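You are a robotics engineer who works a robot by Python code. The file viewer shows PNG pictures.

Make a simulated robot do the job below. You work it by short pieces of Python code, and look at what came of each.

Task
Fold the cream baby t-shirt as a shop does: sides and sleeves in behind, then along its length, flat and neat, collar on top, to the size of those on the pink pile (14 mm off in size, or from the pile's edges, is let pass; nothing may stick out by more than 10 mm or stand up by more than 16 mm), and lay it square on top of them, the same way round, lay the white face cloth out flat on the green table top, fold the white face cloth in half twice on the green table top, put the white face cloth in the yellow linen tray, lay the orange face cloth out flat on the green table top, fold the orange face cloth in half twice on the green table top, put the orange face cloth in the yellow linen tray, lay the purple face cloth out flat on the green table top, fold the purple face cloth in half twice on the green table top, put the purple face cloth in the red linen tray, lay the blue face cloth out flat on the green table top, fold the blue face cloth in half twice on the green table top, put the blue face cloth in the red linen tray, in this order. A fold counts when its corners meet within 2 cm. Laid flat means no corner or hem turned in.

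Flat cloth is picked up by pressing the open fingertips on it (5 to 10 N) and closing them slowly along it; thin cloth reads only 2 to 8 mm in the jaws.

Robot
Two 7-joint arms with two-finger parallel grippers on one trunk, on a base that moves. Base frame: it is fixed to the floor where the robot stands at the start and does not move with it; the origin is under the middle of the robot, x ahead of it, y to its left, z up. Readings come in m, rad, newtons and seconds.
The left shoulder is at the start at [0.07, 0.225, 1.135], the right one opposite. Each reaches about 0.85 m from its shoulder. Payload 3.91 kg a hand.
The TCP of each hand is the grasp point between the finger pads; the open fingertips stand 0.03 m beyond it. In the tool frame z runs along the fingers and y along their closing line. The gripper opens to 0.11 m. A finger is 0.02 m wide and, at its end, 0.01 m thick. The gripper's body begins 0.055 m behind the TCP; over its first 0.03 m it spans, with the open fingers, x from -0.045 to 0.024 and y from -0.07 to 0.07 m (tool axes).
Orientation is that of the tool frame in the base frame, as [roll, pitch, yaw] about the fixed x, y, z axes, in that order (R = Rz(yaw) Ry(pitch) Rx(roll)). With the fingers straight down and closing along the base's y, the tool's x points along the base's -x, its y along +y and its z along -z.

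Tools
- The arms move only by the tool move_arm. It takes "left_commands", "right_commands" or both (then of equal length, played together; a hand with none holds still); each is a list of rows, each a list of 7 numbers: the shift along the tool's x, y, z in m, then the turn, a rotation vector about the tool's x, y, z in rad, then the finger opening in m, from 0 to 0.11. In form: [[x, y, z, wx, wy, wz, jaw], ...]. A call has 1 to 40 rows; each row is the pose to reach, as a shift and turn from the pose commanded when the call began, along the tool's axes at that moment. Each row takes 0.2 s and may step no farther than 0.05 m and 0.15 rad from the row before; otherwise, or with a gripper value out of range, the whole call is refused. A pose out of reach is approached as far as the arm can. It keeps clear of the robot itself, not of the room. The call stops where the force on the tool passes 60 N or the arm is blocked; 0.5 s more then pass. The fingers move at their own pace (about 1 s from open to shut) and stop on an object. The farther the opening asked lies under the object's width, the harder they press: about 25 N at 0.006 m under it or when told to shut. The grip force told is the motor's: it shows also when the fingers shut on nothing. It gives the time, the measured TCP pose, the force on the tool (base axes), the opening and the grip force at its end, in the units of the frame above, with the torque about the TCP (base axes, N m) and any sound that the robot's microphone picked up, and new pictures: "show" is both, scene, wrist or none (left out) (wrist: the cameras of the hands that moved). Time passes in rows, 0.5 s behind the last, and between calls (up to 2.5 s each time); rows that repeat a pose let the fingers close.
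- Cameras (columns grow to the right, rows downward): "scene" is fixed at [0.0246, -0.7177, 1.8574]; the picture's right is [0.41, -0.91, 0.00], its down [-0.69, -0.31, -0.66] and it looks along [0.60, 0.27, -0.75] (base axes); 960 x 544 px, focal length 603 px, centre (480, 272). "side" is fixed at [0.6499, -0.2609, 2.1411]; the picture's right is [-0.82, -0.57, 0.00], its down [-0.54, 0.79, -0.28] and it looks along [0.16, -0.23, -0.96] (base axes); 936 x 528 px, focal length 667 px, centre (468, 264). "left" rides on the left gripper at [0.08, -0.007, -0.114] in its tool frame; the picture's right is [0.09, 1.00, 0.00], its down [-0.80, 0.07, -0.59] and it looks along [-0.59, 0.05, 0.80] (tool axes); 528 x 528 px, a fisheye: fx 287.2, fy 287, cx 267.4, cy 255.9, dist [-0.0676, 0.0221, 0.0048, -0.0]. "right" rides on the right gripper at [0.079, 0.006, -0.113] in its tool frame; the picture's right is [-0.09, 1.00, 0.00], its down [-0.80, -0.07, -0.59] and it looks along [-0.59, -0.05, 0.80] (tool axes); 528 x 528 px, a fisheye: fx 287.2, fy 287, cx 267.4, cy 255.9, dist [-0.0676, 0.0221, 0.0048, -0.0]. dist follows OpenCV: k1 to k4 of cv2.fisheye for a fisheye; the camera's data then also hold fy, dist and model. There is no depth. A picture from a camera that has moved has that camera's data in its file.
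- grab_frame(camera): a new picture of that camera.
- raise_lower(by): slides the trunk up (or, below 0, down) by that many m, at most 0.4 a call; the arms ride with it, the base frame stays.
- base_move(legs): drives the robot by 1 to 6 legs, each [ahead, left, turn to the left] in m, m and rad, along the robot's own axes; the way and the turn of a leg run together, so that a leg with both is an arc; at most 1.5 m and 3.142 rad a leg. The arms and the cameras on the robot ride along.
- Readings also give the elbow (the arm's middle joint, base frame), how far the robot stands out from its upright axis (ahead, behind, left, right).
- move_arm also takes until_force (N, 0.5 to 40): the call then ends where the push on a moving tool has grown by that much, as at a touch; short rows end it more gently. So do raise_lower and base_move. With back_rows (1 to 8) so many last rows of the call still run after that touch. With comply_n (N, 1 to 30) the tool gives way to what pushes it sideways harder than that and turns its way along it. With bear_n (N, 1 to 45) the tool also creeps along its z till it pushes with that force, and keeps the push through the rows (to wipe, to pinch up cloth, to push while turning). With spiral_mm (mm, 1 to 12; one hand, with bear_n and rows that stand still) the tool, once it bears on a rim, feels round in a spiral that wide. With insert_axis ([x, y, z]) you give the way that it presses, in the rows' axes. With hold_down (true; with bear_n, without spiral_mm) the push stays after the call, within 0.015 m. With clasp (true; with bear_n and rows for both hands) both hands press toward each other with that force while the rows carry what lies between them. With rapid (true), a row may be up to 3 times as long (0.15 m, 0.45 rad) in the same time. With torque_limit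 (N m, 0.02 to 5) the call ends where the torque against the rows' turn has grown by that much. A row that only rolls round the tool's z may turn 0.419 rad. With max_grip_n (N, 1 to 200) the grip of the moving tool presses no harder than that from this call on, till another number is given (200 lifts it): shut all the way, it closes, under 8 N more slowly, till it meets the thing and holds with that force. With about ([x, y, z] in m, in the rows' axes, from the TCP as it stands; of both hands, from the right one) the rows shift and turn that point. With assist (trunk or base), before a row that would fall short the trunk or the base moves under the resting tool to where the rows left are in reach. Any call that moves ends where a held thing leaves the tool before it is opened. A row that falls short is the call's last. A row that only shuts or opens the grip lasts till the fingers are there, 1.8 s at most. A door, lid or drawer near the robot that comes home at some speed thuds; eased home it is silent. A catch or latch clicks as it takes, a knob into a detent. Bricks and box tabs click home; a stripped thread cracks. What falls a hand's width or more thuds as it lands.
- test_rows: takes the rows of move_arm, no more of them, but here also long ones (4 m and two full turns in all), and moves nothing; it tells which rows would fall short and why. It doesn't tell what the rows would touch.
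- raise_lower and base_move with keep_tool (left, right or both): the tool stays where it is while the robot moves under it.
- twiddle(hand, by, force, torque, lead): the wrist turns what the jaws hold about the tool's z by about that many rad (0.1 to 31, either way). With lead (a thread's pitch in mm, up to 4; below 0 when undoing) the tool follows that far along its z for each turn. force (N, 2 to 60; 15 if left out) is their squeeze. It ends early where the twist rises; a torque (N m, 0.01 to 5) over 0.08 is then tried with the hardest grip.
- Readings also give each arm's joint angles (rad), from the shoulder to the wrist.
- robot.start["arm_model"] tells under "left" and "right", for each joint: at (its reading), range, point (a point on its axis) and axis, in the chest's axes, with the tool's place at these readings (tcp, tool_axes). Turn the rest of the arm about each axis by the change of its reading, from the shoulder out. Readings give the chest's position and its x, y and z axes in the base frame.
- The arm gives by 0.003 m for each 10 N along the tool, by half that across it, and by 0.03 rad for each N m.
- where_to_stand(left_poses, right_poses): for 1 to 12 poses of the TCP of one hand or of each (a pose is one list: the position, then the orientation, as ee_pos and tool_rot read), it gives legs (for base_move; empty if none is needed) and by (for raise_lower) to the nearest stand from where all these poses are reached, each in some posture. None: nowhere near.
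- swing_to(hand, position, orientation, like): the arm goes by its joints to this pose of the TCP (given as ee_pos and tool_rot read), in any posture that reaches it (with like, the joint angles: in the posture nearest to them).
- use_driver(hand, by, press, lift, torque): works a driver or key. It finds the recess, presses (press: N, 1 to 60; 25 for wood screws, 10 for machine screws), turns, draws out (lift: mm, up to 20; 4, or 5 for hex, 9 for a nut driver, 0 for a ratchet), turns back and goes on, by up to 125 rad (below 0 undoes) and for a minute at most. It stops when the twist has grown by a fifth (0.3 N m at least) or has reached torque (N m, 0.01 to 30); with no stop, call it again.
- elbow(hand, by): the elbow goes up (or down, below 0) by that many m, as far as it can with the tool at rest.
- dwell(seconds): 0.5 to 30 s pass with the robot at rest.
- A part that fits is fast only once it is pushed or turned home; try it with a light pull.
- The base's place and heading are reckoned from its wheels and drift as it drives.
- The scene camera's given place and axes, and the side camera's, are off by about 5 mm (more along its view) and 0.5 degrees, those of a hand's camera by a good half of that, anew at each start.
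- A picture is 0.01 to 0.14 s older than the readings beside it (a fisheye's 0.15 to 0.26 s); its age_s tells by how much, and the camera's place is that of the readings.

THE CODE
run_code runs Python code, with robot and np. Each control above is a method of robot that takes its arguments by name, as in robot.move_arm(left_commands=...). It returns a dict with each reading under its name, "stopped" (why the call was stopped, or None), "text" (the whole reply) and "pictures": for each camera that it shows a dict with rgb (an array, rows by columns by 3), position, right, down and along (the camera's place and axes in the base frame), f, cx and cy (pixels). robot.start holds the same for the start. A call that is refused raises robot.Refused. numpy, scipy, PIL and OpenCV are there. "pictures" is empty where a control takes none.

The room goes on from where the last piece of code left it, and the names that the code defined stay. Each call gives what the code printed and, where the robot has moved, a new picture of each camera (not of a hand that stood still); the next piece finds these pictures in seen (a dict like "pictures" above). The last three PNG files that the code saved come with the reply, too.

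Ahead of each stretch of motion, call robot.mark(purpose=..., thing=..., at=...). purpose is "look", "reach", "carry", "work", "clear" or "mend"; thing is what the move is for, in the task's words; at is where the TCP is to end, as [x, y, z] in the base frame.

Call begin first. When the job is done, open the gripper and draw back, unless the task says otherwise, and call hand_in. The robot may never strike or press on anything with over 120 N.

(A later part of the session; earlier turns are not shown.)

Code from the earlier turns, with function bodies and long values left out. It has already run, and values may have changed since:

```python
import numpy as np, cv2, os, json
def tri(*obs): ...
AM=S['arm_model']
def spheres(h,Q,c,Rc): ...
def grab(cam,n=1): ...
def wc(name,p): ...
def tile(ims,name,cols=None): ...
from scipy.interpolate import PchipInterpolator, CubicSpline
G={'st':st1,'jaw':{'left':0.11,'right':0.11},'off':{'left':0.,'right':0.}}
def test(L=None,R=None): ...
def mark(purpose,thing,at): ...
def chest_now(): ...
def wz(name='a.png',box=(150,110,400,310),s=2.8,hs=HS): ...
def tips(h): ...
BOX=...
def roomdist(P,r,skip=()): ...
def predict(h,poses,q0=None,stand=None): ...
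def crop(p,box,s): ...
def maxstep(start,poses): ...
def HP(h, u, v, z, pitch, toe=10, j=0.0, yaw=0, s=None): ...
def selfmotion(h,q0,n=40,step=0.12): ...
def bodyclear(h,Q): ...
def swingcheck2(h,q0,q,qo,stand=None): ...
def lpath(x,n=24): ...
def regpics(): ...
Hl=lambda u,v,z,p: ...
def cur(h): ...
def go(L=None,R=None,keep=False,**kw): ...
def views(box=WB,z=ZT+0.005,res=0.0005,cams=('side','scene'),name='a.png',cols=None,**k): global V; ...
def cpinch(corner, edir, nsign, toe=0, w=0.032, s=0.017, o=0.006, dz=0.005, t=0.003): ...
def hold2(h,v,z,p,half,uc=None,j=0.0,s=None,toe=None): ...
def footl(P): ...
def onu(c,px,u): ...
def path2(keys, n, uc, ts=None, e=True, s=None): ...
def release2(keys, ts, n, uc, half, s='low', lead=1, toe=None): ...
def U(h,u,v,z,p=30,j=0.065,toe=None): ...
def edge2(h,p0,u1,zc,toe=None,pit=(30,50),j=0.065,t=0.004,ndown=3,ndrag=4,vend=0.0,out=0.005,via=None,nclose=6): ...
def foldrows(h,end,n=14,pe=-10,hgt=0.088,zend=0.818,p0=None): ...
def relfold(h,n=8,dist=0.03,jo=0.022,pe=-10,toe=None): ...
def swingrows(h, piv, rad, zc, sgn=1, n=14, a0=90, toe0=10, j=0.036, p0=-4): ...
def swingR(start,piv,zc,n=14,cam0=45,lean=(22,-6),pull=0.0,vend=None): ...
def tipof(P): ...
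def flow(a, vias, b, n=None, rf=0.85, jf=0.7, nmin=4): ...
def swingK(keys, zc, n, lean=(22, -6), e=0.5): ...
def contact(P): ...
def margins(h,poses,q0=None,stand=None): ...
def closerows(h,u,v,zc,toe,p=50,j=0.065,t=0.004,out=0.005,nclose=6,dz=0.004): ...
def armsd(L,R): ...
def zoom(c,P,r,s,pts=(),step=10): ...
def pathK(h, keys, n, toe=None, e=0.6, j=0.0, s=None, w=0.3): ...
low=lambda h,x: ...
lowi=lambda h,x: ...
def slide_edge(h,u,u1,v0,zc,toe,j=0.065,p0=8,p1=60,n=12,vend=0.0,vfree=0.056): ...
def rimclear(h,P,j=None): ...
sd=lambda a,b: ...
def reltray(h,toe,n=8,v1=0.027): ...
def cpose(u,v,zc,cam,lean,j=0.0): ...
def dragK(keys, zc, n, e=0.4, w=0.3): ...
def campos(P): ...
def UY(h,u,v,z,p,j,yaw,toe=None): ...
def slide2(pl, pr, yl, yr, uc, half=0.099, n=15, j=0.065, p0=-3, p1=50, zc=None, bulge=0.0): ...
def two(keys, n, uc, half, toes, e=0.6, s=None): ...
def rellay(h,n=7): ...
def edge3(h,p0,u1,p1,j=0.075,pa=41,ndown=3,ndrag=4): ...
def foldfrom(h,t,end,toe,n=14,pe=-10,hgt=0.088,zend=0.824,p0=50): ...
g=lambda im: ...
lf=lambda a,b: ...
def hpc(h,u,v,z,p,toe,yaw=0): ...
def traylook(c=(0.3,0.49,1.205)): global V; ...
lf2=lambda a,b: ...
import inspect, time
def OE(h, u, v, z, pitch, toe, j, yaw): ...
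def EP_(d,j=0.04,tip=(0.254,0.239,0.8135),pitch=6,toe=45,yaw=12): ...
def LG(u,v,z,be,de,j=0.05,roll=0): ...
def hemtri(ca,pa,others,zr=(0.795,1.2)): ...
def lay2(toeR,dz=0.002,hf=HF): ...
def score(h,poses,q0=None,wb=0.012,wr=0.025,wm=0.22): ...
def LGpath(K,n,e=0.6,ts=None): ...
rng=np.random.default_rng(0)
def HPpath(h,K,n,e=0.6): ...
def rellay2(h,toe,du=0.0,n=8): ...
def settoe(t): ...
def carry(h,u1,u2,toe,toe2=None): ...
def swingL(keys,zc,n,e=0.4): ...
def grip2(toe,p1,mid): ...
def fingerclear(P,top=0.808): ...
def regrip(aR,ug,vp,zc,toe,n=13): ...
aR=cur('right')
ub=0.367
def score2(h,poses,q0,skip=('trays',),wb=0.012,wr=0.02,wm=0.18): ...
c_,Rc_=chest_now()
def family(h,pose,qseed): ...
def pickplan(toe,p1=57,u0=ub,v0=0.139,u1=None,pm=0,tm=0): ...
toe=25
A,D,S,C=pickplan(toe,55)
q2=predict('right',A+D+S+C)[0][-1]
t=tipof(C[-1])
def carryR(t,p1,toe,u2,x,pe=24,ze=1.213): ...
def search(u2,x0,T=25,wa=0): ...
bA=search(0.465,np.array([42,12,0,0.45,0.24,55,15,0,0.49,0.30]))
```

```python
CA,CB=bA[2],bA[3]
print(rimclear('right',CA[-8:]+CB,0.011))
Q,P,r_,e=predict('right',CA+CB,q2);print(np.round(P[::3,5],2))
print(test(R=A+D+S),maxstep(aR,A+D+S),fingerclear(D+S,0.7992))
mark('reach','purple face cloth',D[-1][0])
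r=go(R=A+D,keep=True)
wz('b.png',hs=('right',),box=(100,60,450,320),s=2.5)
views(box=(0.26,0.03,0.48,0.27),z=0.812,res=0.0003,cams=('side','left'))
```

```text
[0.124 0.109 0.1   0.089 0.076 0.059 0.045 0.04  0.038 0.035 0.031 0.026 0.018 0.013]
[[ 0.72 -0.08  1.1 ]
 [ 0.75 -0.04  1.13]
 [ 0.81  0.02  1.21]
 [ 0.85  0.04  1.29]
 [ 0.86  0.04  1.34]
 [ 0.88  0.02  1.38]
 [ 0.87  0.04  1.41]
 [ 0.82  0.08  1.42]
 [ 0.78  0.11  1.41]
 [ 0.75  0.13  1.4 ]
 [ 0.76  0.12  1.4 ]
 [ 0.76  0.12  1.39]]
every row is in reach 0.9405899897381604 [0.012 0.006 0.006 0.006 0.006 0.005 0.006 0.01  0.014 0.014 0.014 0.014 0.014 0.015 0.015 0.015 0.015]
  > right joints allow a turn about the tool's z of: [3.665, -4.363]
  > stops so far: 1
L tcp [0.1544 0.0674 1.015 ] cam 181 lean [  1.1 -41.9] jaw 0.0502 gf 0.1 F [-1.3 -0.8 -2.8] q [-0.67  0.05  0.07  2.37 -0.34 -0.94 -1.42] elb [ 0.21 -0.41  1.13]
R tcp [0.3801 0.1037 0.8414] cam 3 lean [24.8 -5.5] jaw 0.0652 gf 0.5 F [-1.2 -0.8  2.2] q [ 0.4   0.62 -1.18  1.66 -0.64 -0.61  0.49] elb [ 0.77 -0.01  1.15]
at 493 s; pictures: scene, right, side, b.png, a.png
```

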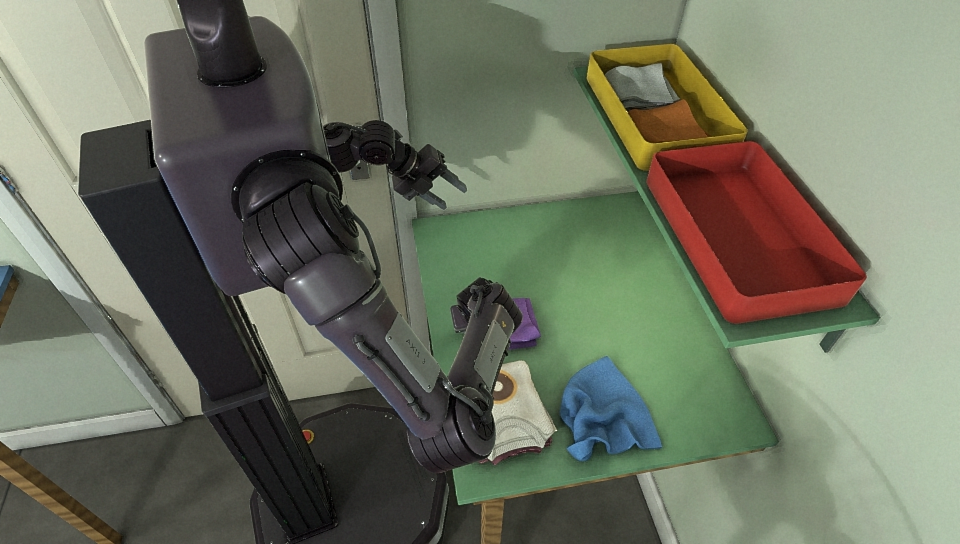

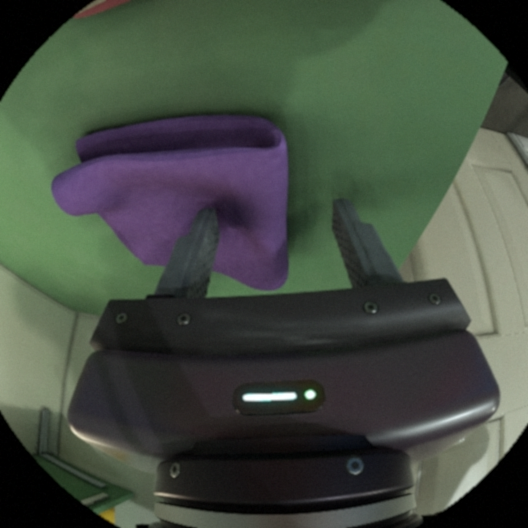

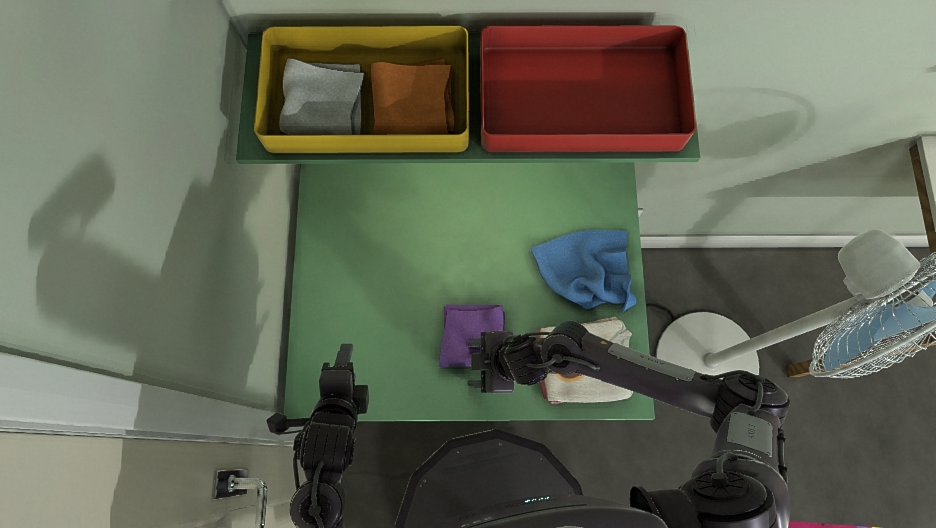

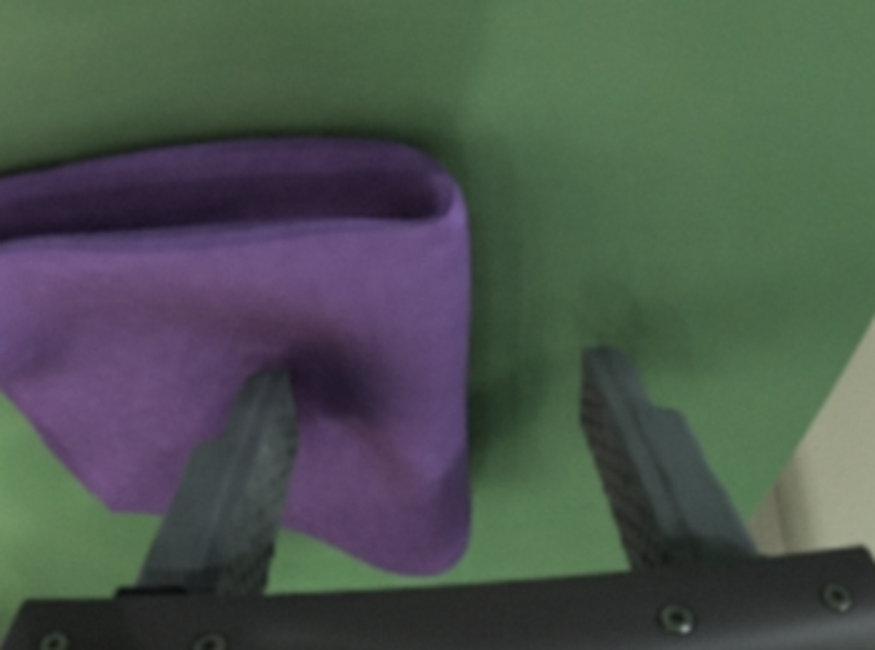

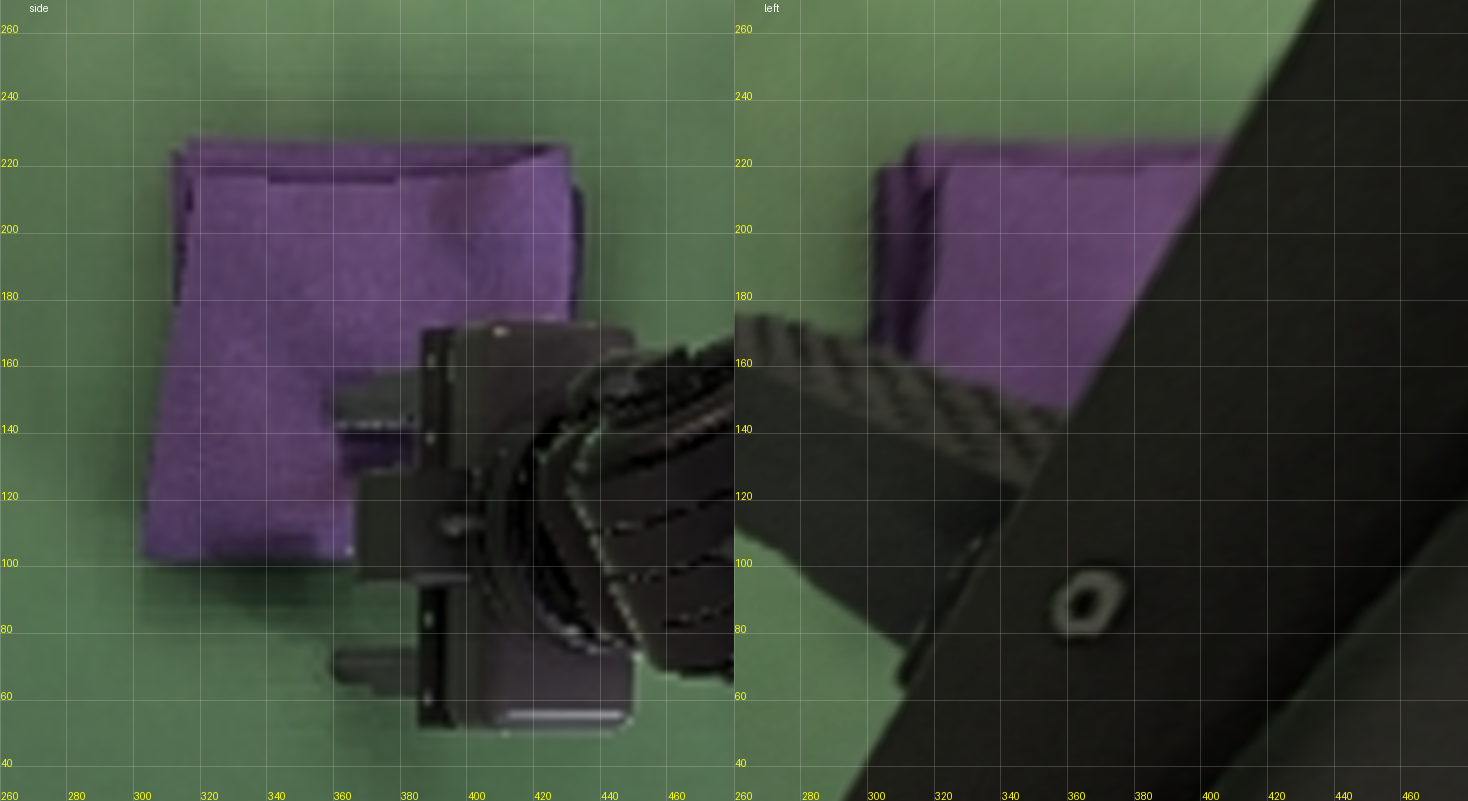

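```python
S=[(p-[0,0,0.0007],R,j) for p,R,j in S]
mark('reach','purple face cloth',S[-1][0])
r=go(R=S,keep=True)
wz('b.png',hs=('right',),box=(100,60,450,320),s=2.5)
views(box=(0.26,-0.07,0.48,0.15),z=0.812,res=0.0003,cams=('side','scene'))
```

```text
> right joints allow a turn about the tool's z of: [4.538, -2.443]
  > stops so far: 1
L tcp [0.154  0.0674 1.0149] cam 181 lean [  1.1 -41.9] jaw 0.0502 gf 0.1 F [-0.2 -0.7 -3.3] q [-0.67  0.05  0.07  2.37 -0.34 -0.94 -1.42] elb [ 0.21 -0.41  1.13]
R tcp [ 0.3799 -0.0412  0.8054] cam 21 lean [ 25.1 -47.7] jaw 0.0654 gf 1.0 F [-0.5 -0.4  1.4] q [ 0.13  0.31 -1.99  1.31  1.31 -0.49 -0.61] elb [ 0.7  -0.1   1.09]
at 496 s; pictures: scene, right, side, b.png, a.png
```

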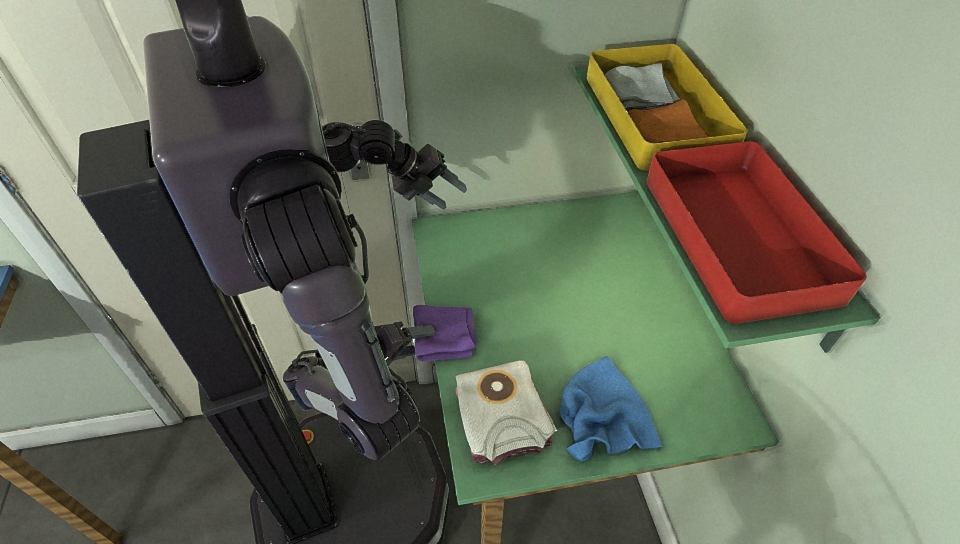

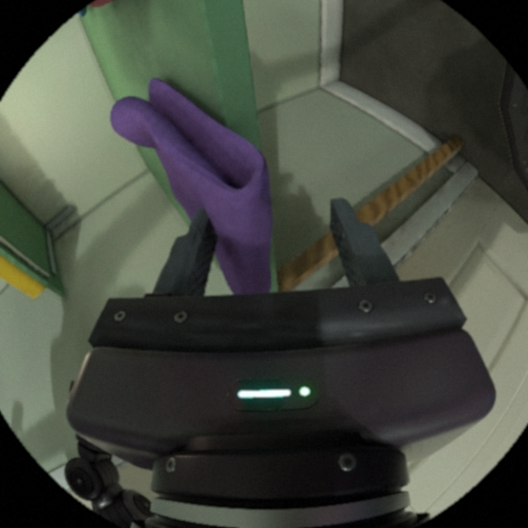

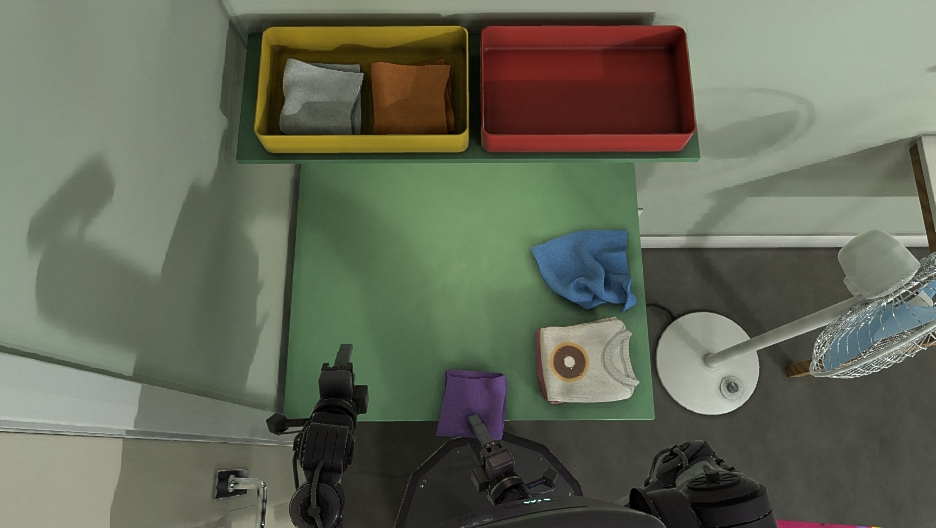

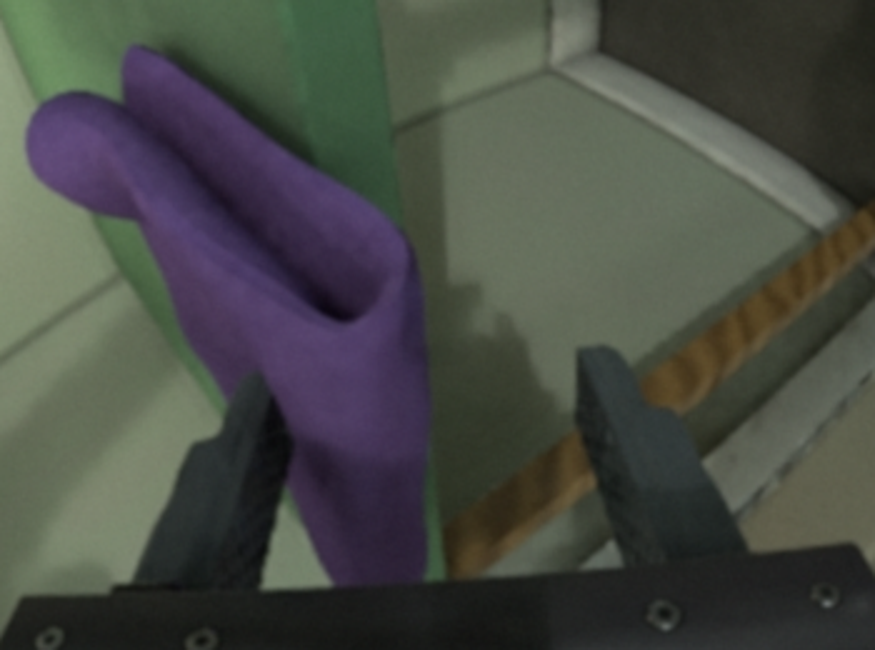

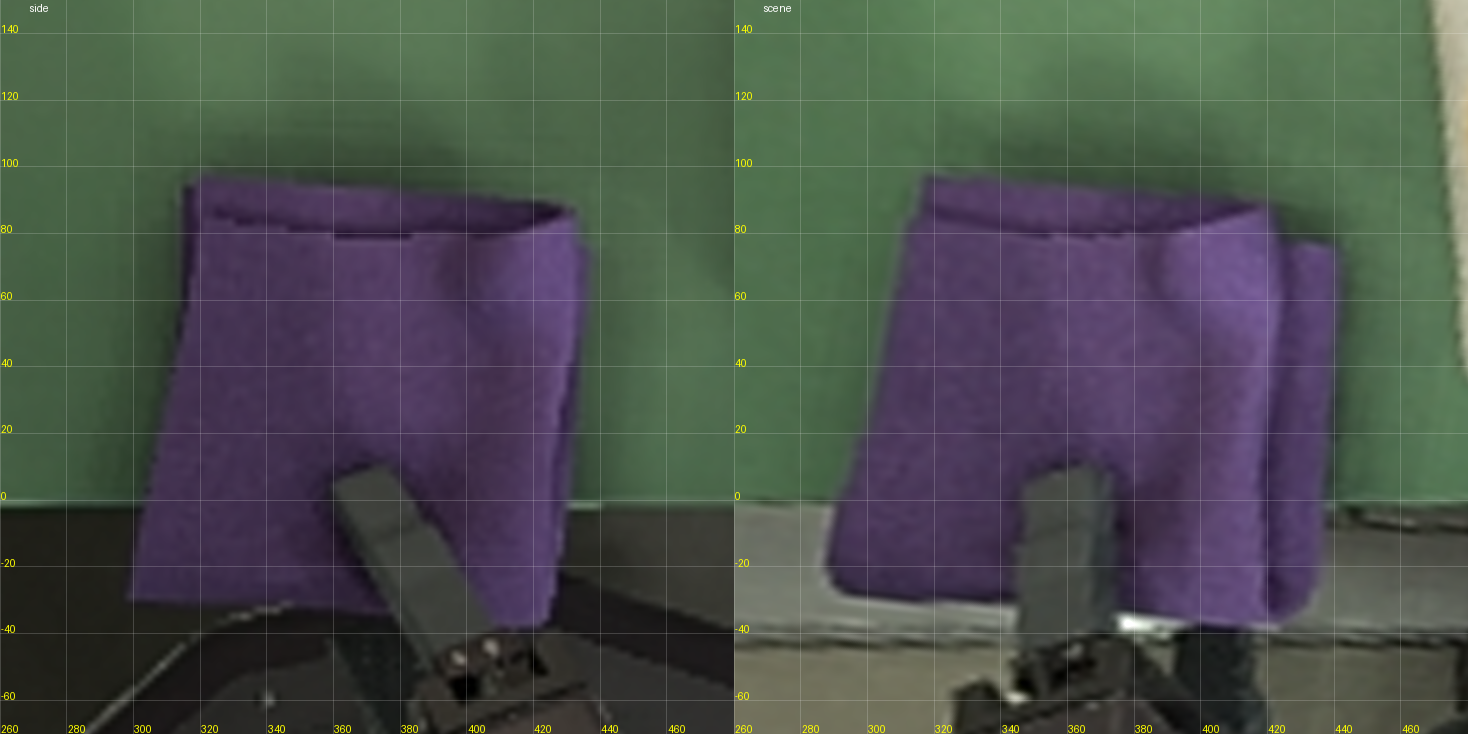

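```python
C=C[:-1]
r=go(R=C)
wz('b.png',hs=('right',),box=(100,60,450,320),s=2.5)
views(box=(0.26,-0.07,0.48,0.15),z=0.812,res=0.0003,cams=('side','scene'))
t=tipof(cur('right'));q2=np.array(G['st']['right_joint angles'])
def carryR(t,p1,toe,u2,x,pe=23,ze=1.211,yf=0):
    K=[(*t,p1,toe,0),(t[0],0.012,0.853,p1-3,toe,0),(t[0]+0.004+0.15*(x[3]-t[0]),0.07,0.925,(p1+x[0])/2,(2*toe+x[1])/3,x[2]*0.3),(x[3],x[4],1.08,x[0],x[1],x[2]),(x[8],x[9],1.32,x[5],x[6],x[7]),
       ((2*u2+x[8])/3,0.40,1.372,(x[5]+50)/2,(x[6]+toe)/2,x[7]*0.4+0.6*yf),(u2,0.495,1.352,50,toe,yf),(u2,0.531,1.302,44,toe,yf),(u2,0.527,1.283,42,toe,yf),(u2,0.49,1.267,36,toe,yf)]
    A=pathK('right',K,30,e=0.5)
    B=pathK('right',[(u2,*k,toe,yf) for k in[(0.49,1.267,36),(0.468,1.243,29),(0.453,ze,pe)]],6)
    return A,B
for x in(bA[1],[50,23,14,0.40,0.235,54,20,10,0.465,0.305],[48,22,20,0.40,0.24,54,17,12,0.475,0.305],[50,25,18,0.40,0.24,54,24,12,0.46,0.305]):
    CA,CB=carryR(t,55,25,0.468,np.array(x),yf=4);Q,P,r_,e=predict('right',CA+CB)
    print(margins('right',CA+CB),maxstep(cur('right'),CA),P[:,5,0].max())
```

```text
> right joints allow a turn about the tool's z of: [4.538, -2.443]
  > stops so far: 1
L tcp [0.154  0.0674 1.0149] cam 181 lean [  1.1 -41.9] jaw 0.0502 gf 0.0 F [-0.5 -0.9 -3. ] q [-0.67  0.05  0.07  2.37 -0.34 -0.94 -1.42] elb [ 0.21 -0.41  1.13]
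R tcp [ 0.3805 -0.0293  0.8315] cam 21 lean [ 25.1 -47.6] jaw 0.0112 gf 24.8 F [-1.5 -0.7 -0.1] q [ 0.07  0.39 -1.84  1.47  1.26 -0.42 -0.74] elb [ 0.72 -0.11  1.1 ]
mar 0.14@35 j4 body 0.012@5 err 0.000 shelf 0.027 trays -0.020 fan 0.031 q [ 1.5   0.66 -1.15  1.12 -1.33 -0.04  0.47] 0.9784098088479067 0.8789850999350015
mar 0.13@35 j4 body 0.002@6 err 0.000 shelf 0.027 trays -0.020 fan 0.036 q [ 1.48  0.66 -1.12  1.12 -1.34 -0.06  0.46] 0.9634664562726432 0.8736860400102977
mar 0.14@35 j4 body 0.004@6 err 0.000 shelf 0.027 trays -0.020 fan 0.031 q [ 1.5   0.66 -1.15  1.12 -1.33 -0.04  0.46] 0.9732134497930462 0.8790022920636253
mar 0.17@35 j4 body 0.007@6 err 0.000 shelf 0.027 trays -0.020 fan 0.026 q [ 1.53  0.67 -1.21  1.14 -1.3  -0.    0.49] 0.9663136852581322 0.8842117916938718
at 499 s; pictures: scene, right, side, b.png, a.png
```

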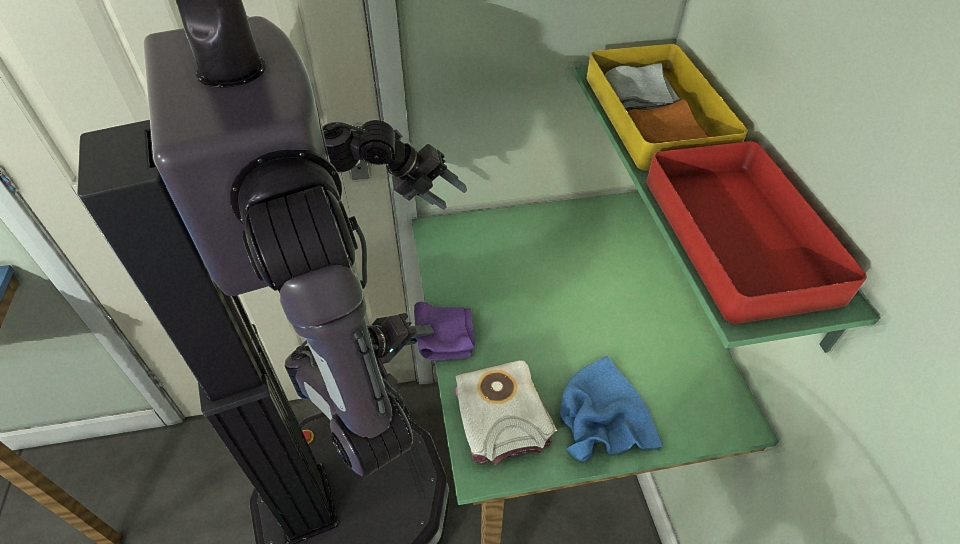

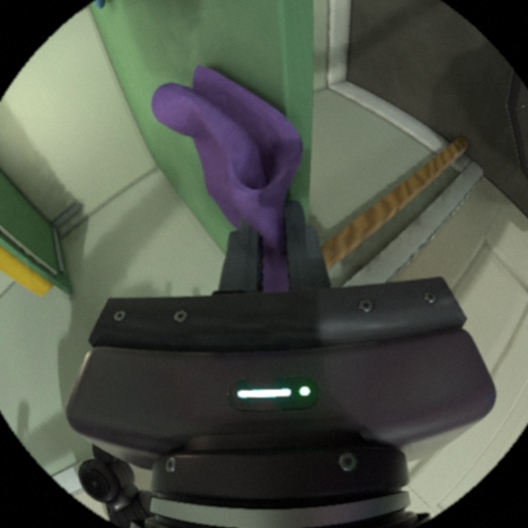

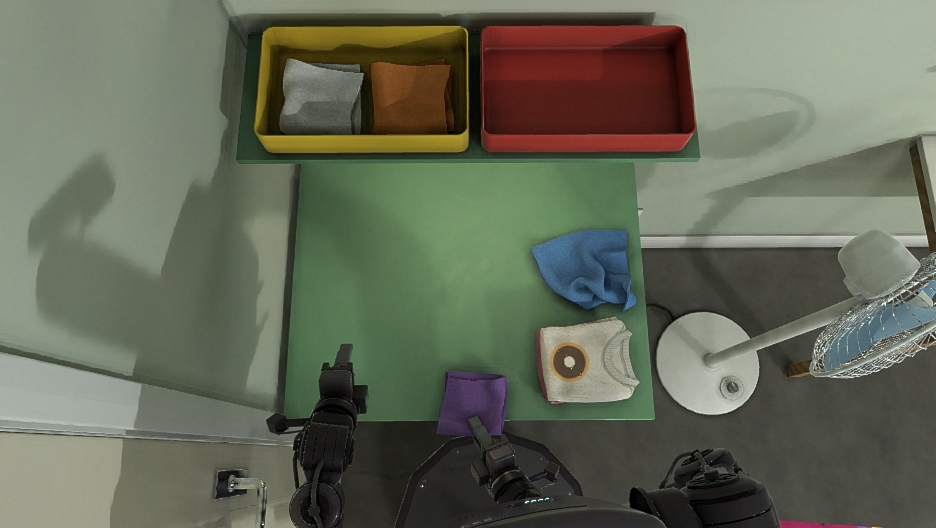

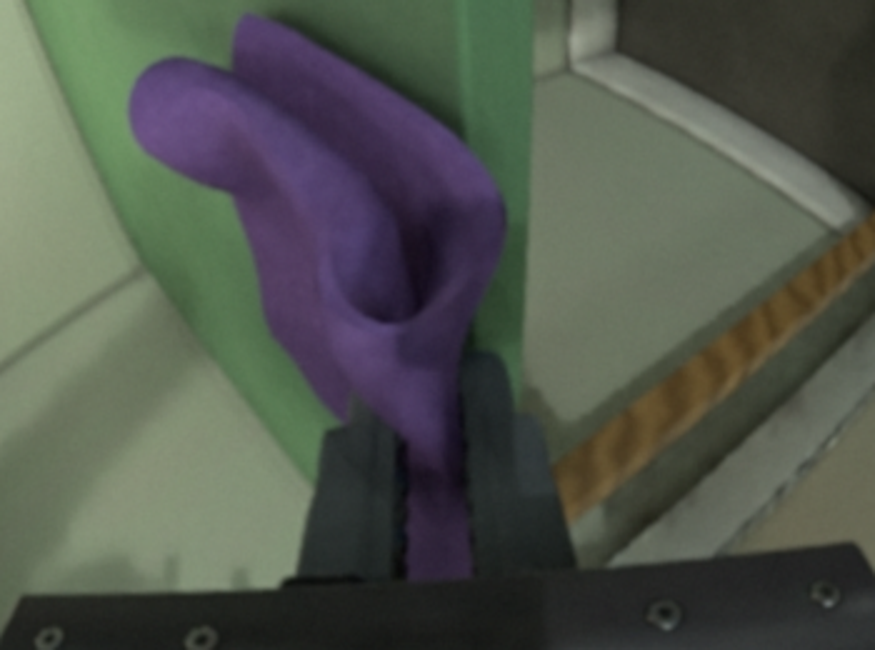

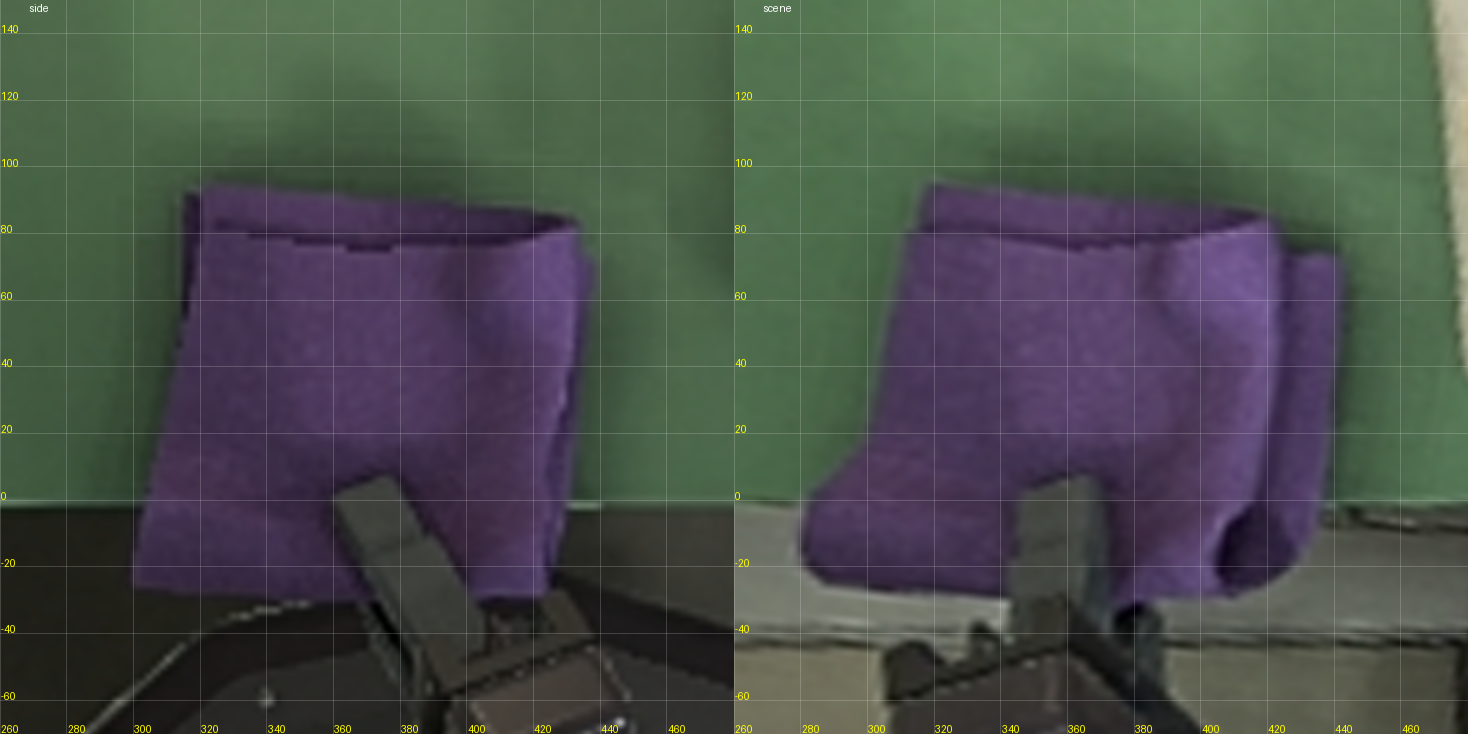

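```python
CA,CB=carryR(t,55,25,0.468,np.array([47,22,25,0.395,0.24,54,15,13,0.48,0.305]),yf=4)
print(margins('right',CA+CB),test(R=CA+CB))
mark('carry','purple face cloth',CB[-1][0])
r=go(R=CA,keep=True)
V={k:wc(k,grab(k,3)) for k in('side','scene','right')}
tile([g(zoom(V['side'],(0.47,0.49,1.22),60,7,step=10)),g(crop(V['right'],(100,40,420,320),3))],'a.png')
```

```text
mar 0.15@35 j4 body 0.010@6 err 0.000 shelf 0.027 trays -0.020 fan 0.029 q [ 1.51  0.67 -1.17  1.13 -1.32 -0.03  0.47] every row is in reach
  > right joints allow a turn about the tool's z of: [2.793, -4.014]
  > stops so far: 1
L tcp [0.1548 0.068  1.0149] cam 181 lean [  1.1 -41.9] jaw 0.0502 gf 0.0 F [-1.1 -2.1 -3.6] q [-0.68  0.05  0.07  2.37 -0.34 -0.94 -1.42] elb [ 0.22 -0.41  1.13]
R tcp [0.4842 0.4749 1.2892] cam 19 lean [ 27.5 -30.6] jaw 0.0104 gf 23.5 F [ 0.   0.2 -0.6] q [ 1.5   0.72 -1.07  1.23 -1.22 -0.16  0.41] elb [0.76 0.12 1.37]
at 506 s; pictures: scene, right, side, a.png
```

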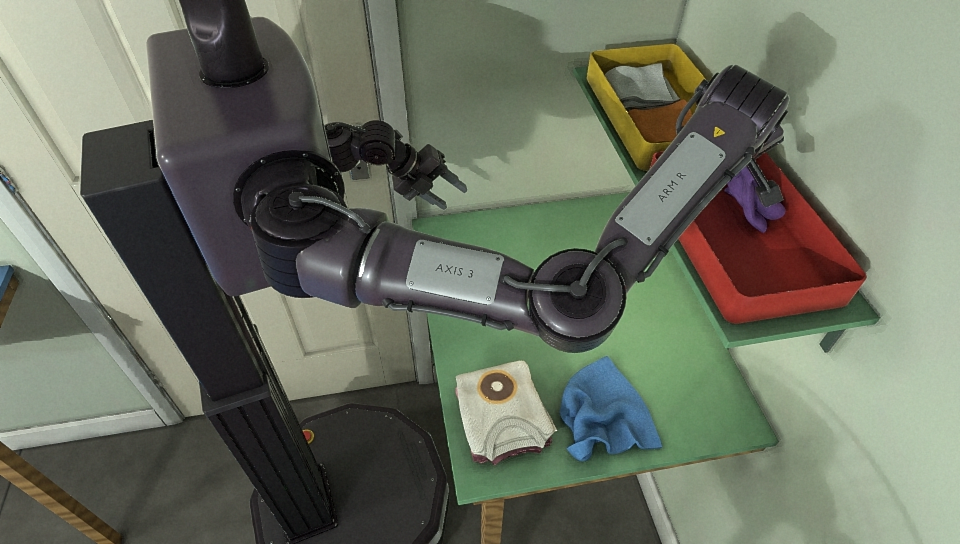

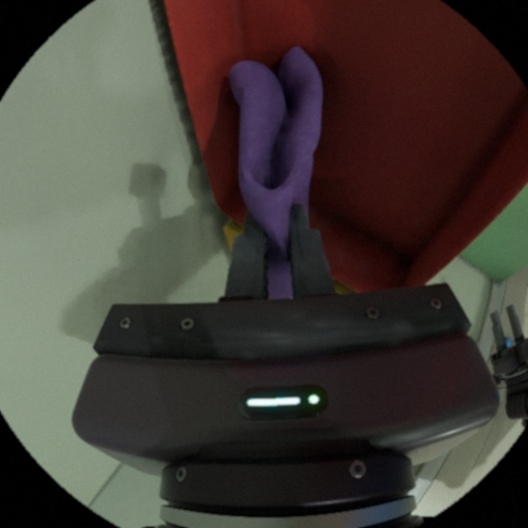

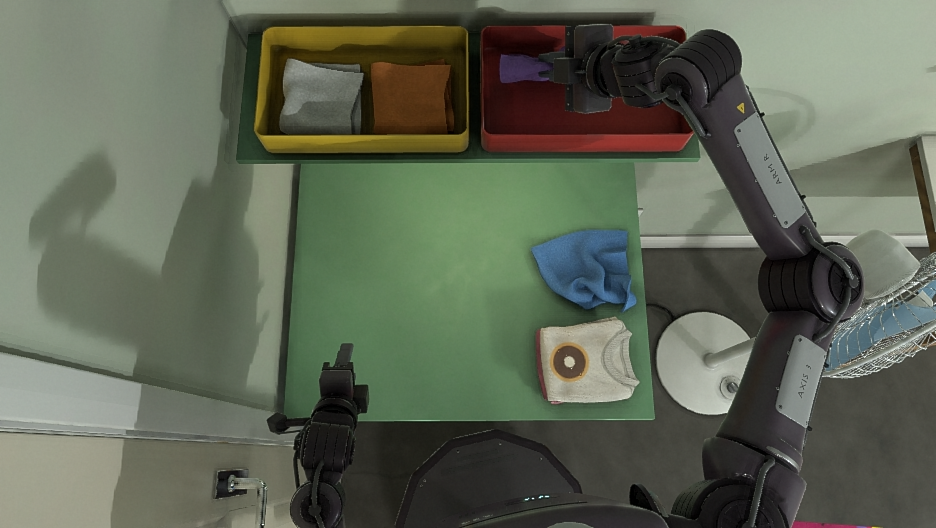

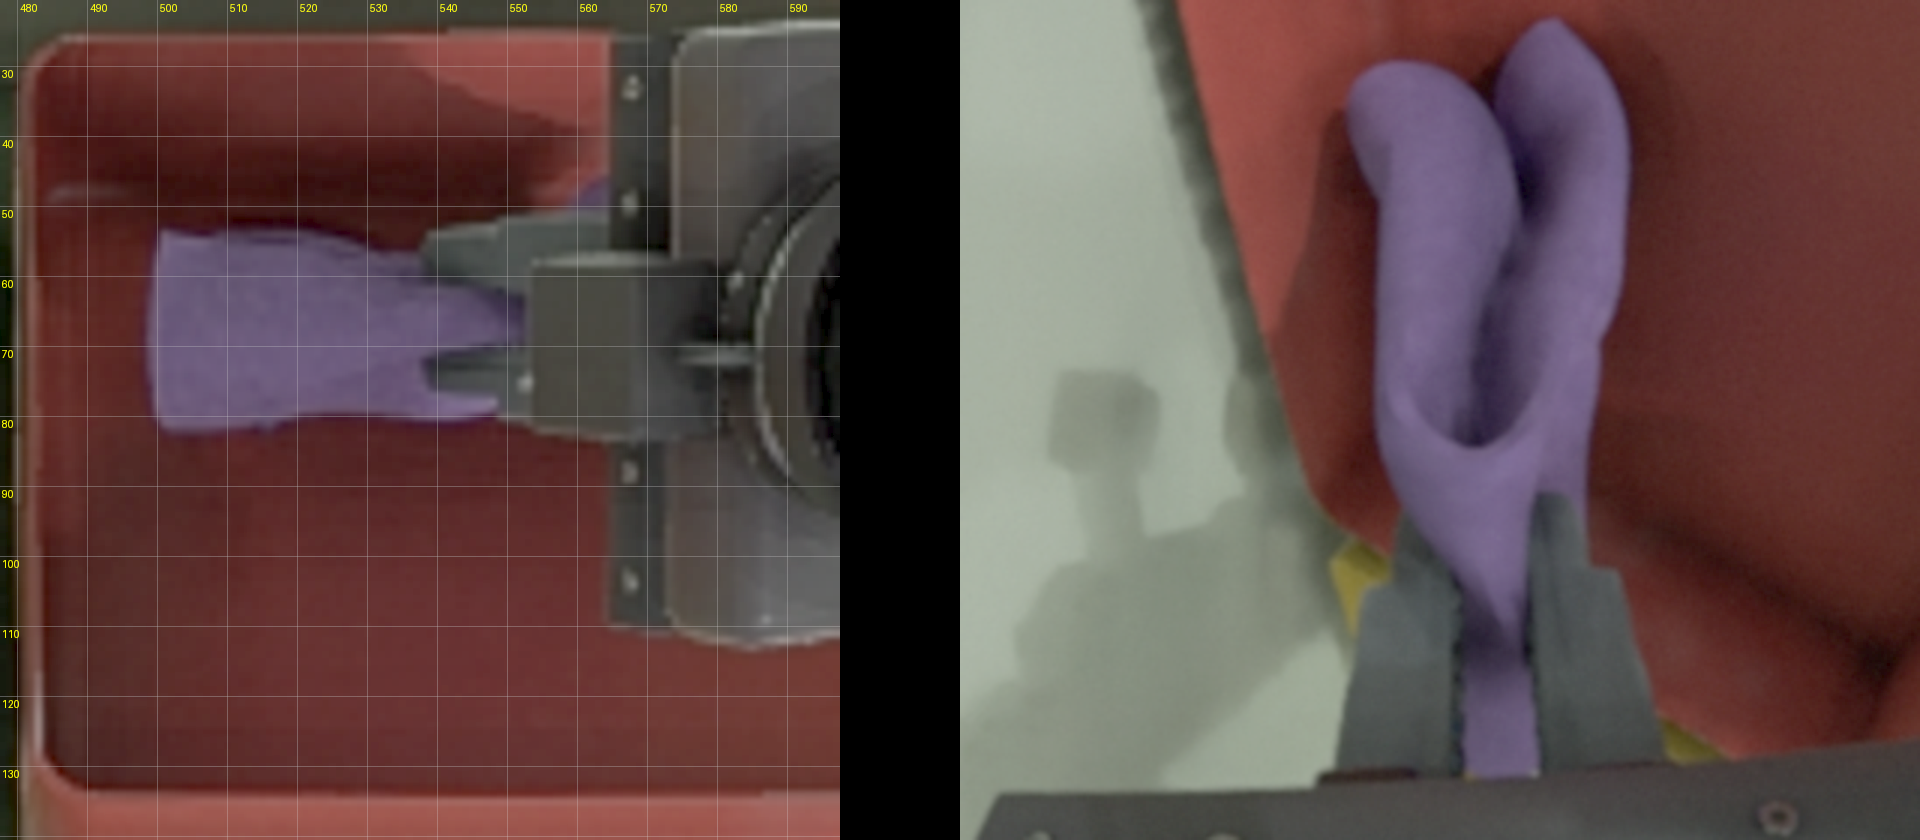

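```python
c,k,s=V['right'],V['scene'],V['side']
tile([g(zoom(k,(0.49,0.51,1.22),50,9,step=10)),g(zoom(c,(0.5,0.51,1.22),110,4,step=20))],'a.png')
print(tri((c,(297,47)),(k,(764,232))),tri((c,(243,61)),(k,(780,217))))
```

```text
(array([0.5359, 0.5303, 1.1806]), [np.float64(0.00047923483714835334), np.float64(0.00047923483714831447)]) (array([0.5236, 0.5602, 1.1974]), [np.float64(0.0015324754581708556), np.float64(0.0015324754581708632)])
at 506 s; pictures: a.png
```

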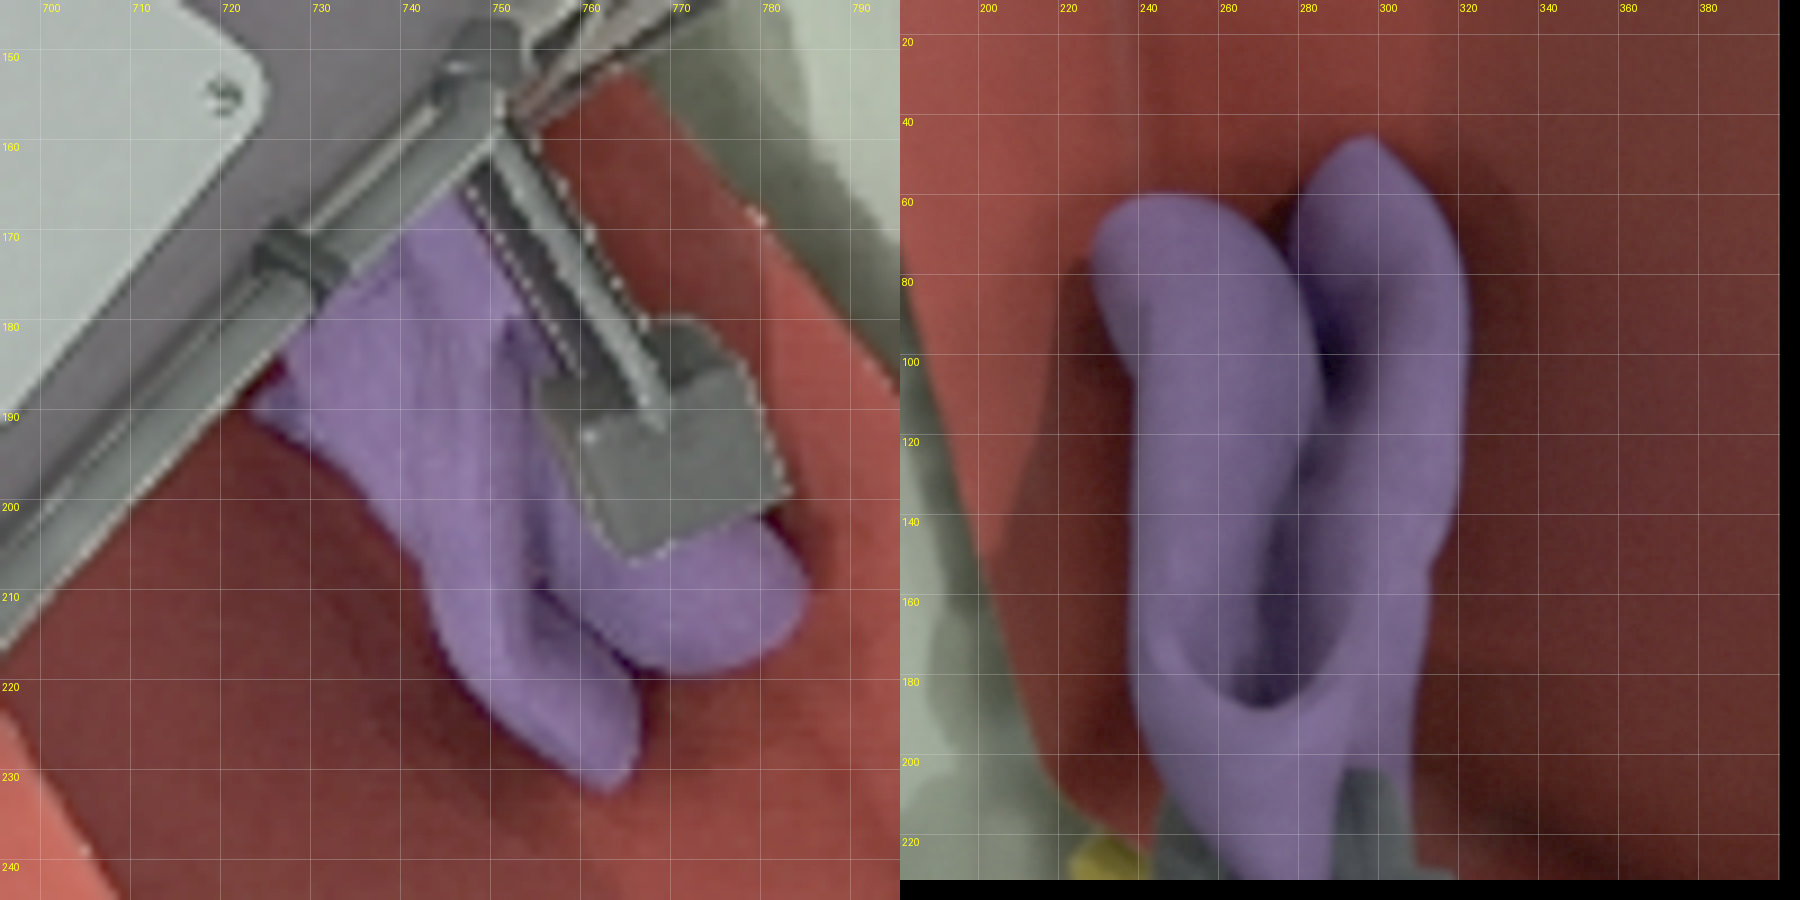

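```python
r=go(R=CB,keep=True)
def reltray2(toe,p0,yaw,n=8,v1=0.027):
    h='right';u,v,z=tips(h)[2]
    K=np.array([(v,z,p0,0.0104),(v-0.005,z+0.002,p0-1.5,0.018),(v-0.016,z+0.012,p0-4,0.028),(v-v1+0.002,z+0.034,p0-3,0.03),(v-v1-0.004,z+0.072,p0+3,0.03)])
    f=PchipInterpolator([0,1.5,3.5,5.7,8],K)(np.arange(1,n+1)*8/n)
    P=[HP(h,u+0.3*max(0,x[1]-z-0.004),x[0],x[1],x[2],toe,x[3],yaw,'low') for x in f]
    return [(p,R,max(0.02,P[min(i+1,n-1)][2])) for i,(p,R,j) in enumerate(P)]
RT=reltray2(25,23,4);print(rimclear('right',RT),margins('right',RT))
V={k:wc(k,grab(k,3)) for k in('side','scene','right')}
tile([g(zoom(V['side'],(0.47,0.49,1.22),60,7,step=10)),g(crop(V['right'],(100,40,420,320),3))],'a.png')
```

```text
> right joints allow a turn about the tool's z of: [2.618, -4.189]
  > stops so far: 1
L tcp [0.1547 0.0674 1.015 ] cam 181 lean [  1.1 -41.9] jaw 0.0502 gf 0.0 F [-1.4 -1.5 -3.8] q [-0.68  0.05  0.07  2.37 -0.34 -0.94 -1.42] elb [ 0.22 -0.41  1.14]
R tcp [0.4835 0.4424 1.2367] cam 14 lean [ 26.7 -19. ] jaw 0.0104 gf 23.4 F [ 0.8 -0.9  2. ] q [ 1.52  0.7  -1.18  1.19 -1.31 -0.02  0.51] elb [0.76 0.13 1.38]
[0.012 0.01  0.012 0.015 0.016 0.022 0.028 0.041] mar 0.08@5 j4 body 0.065@2 err 0.000 shelf 0.029 trays -0.020 q [ 1.67  0.78 -1.23  1.3  -1.38  0.05  0.59]
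at 508 s; pictures: scene, right, side, a.png
```

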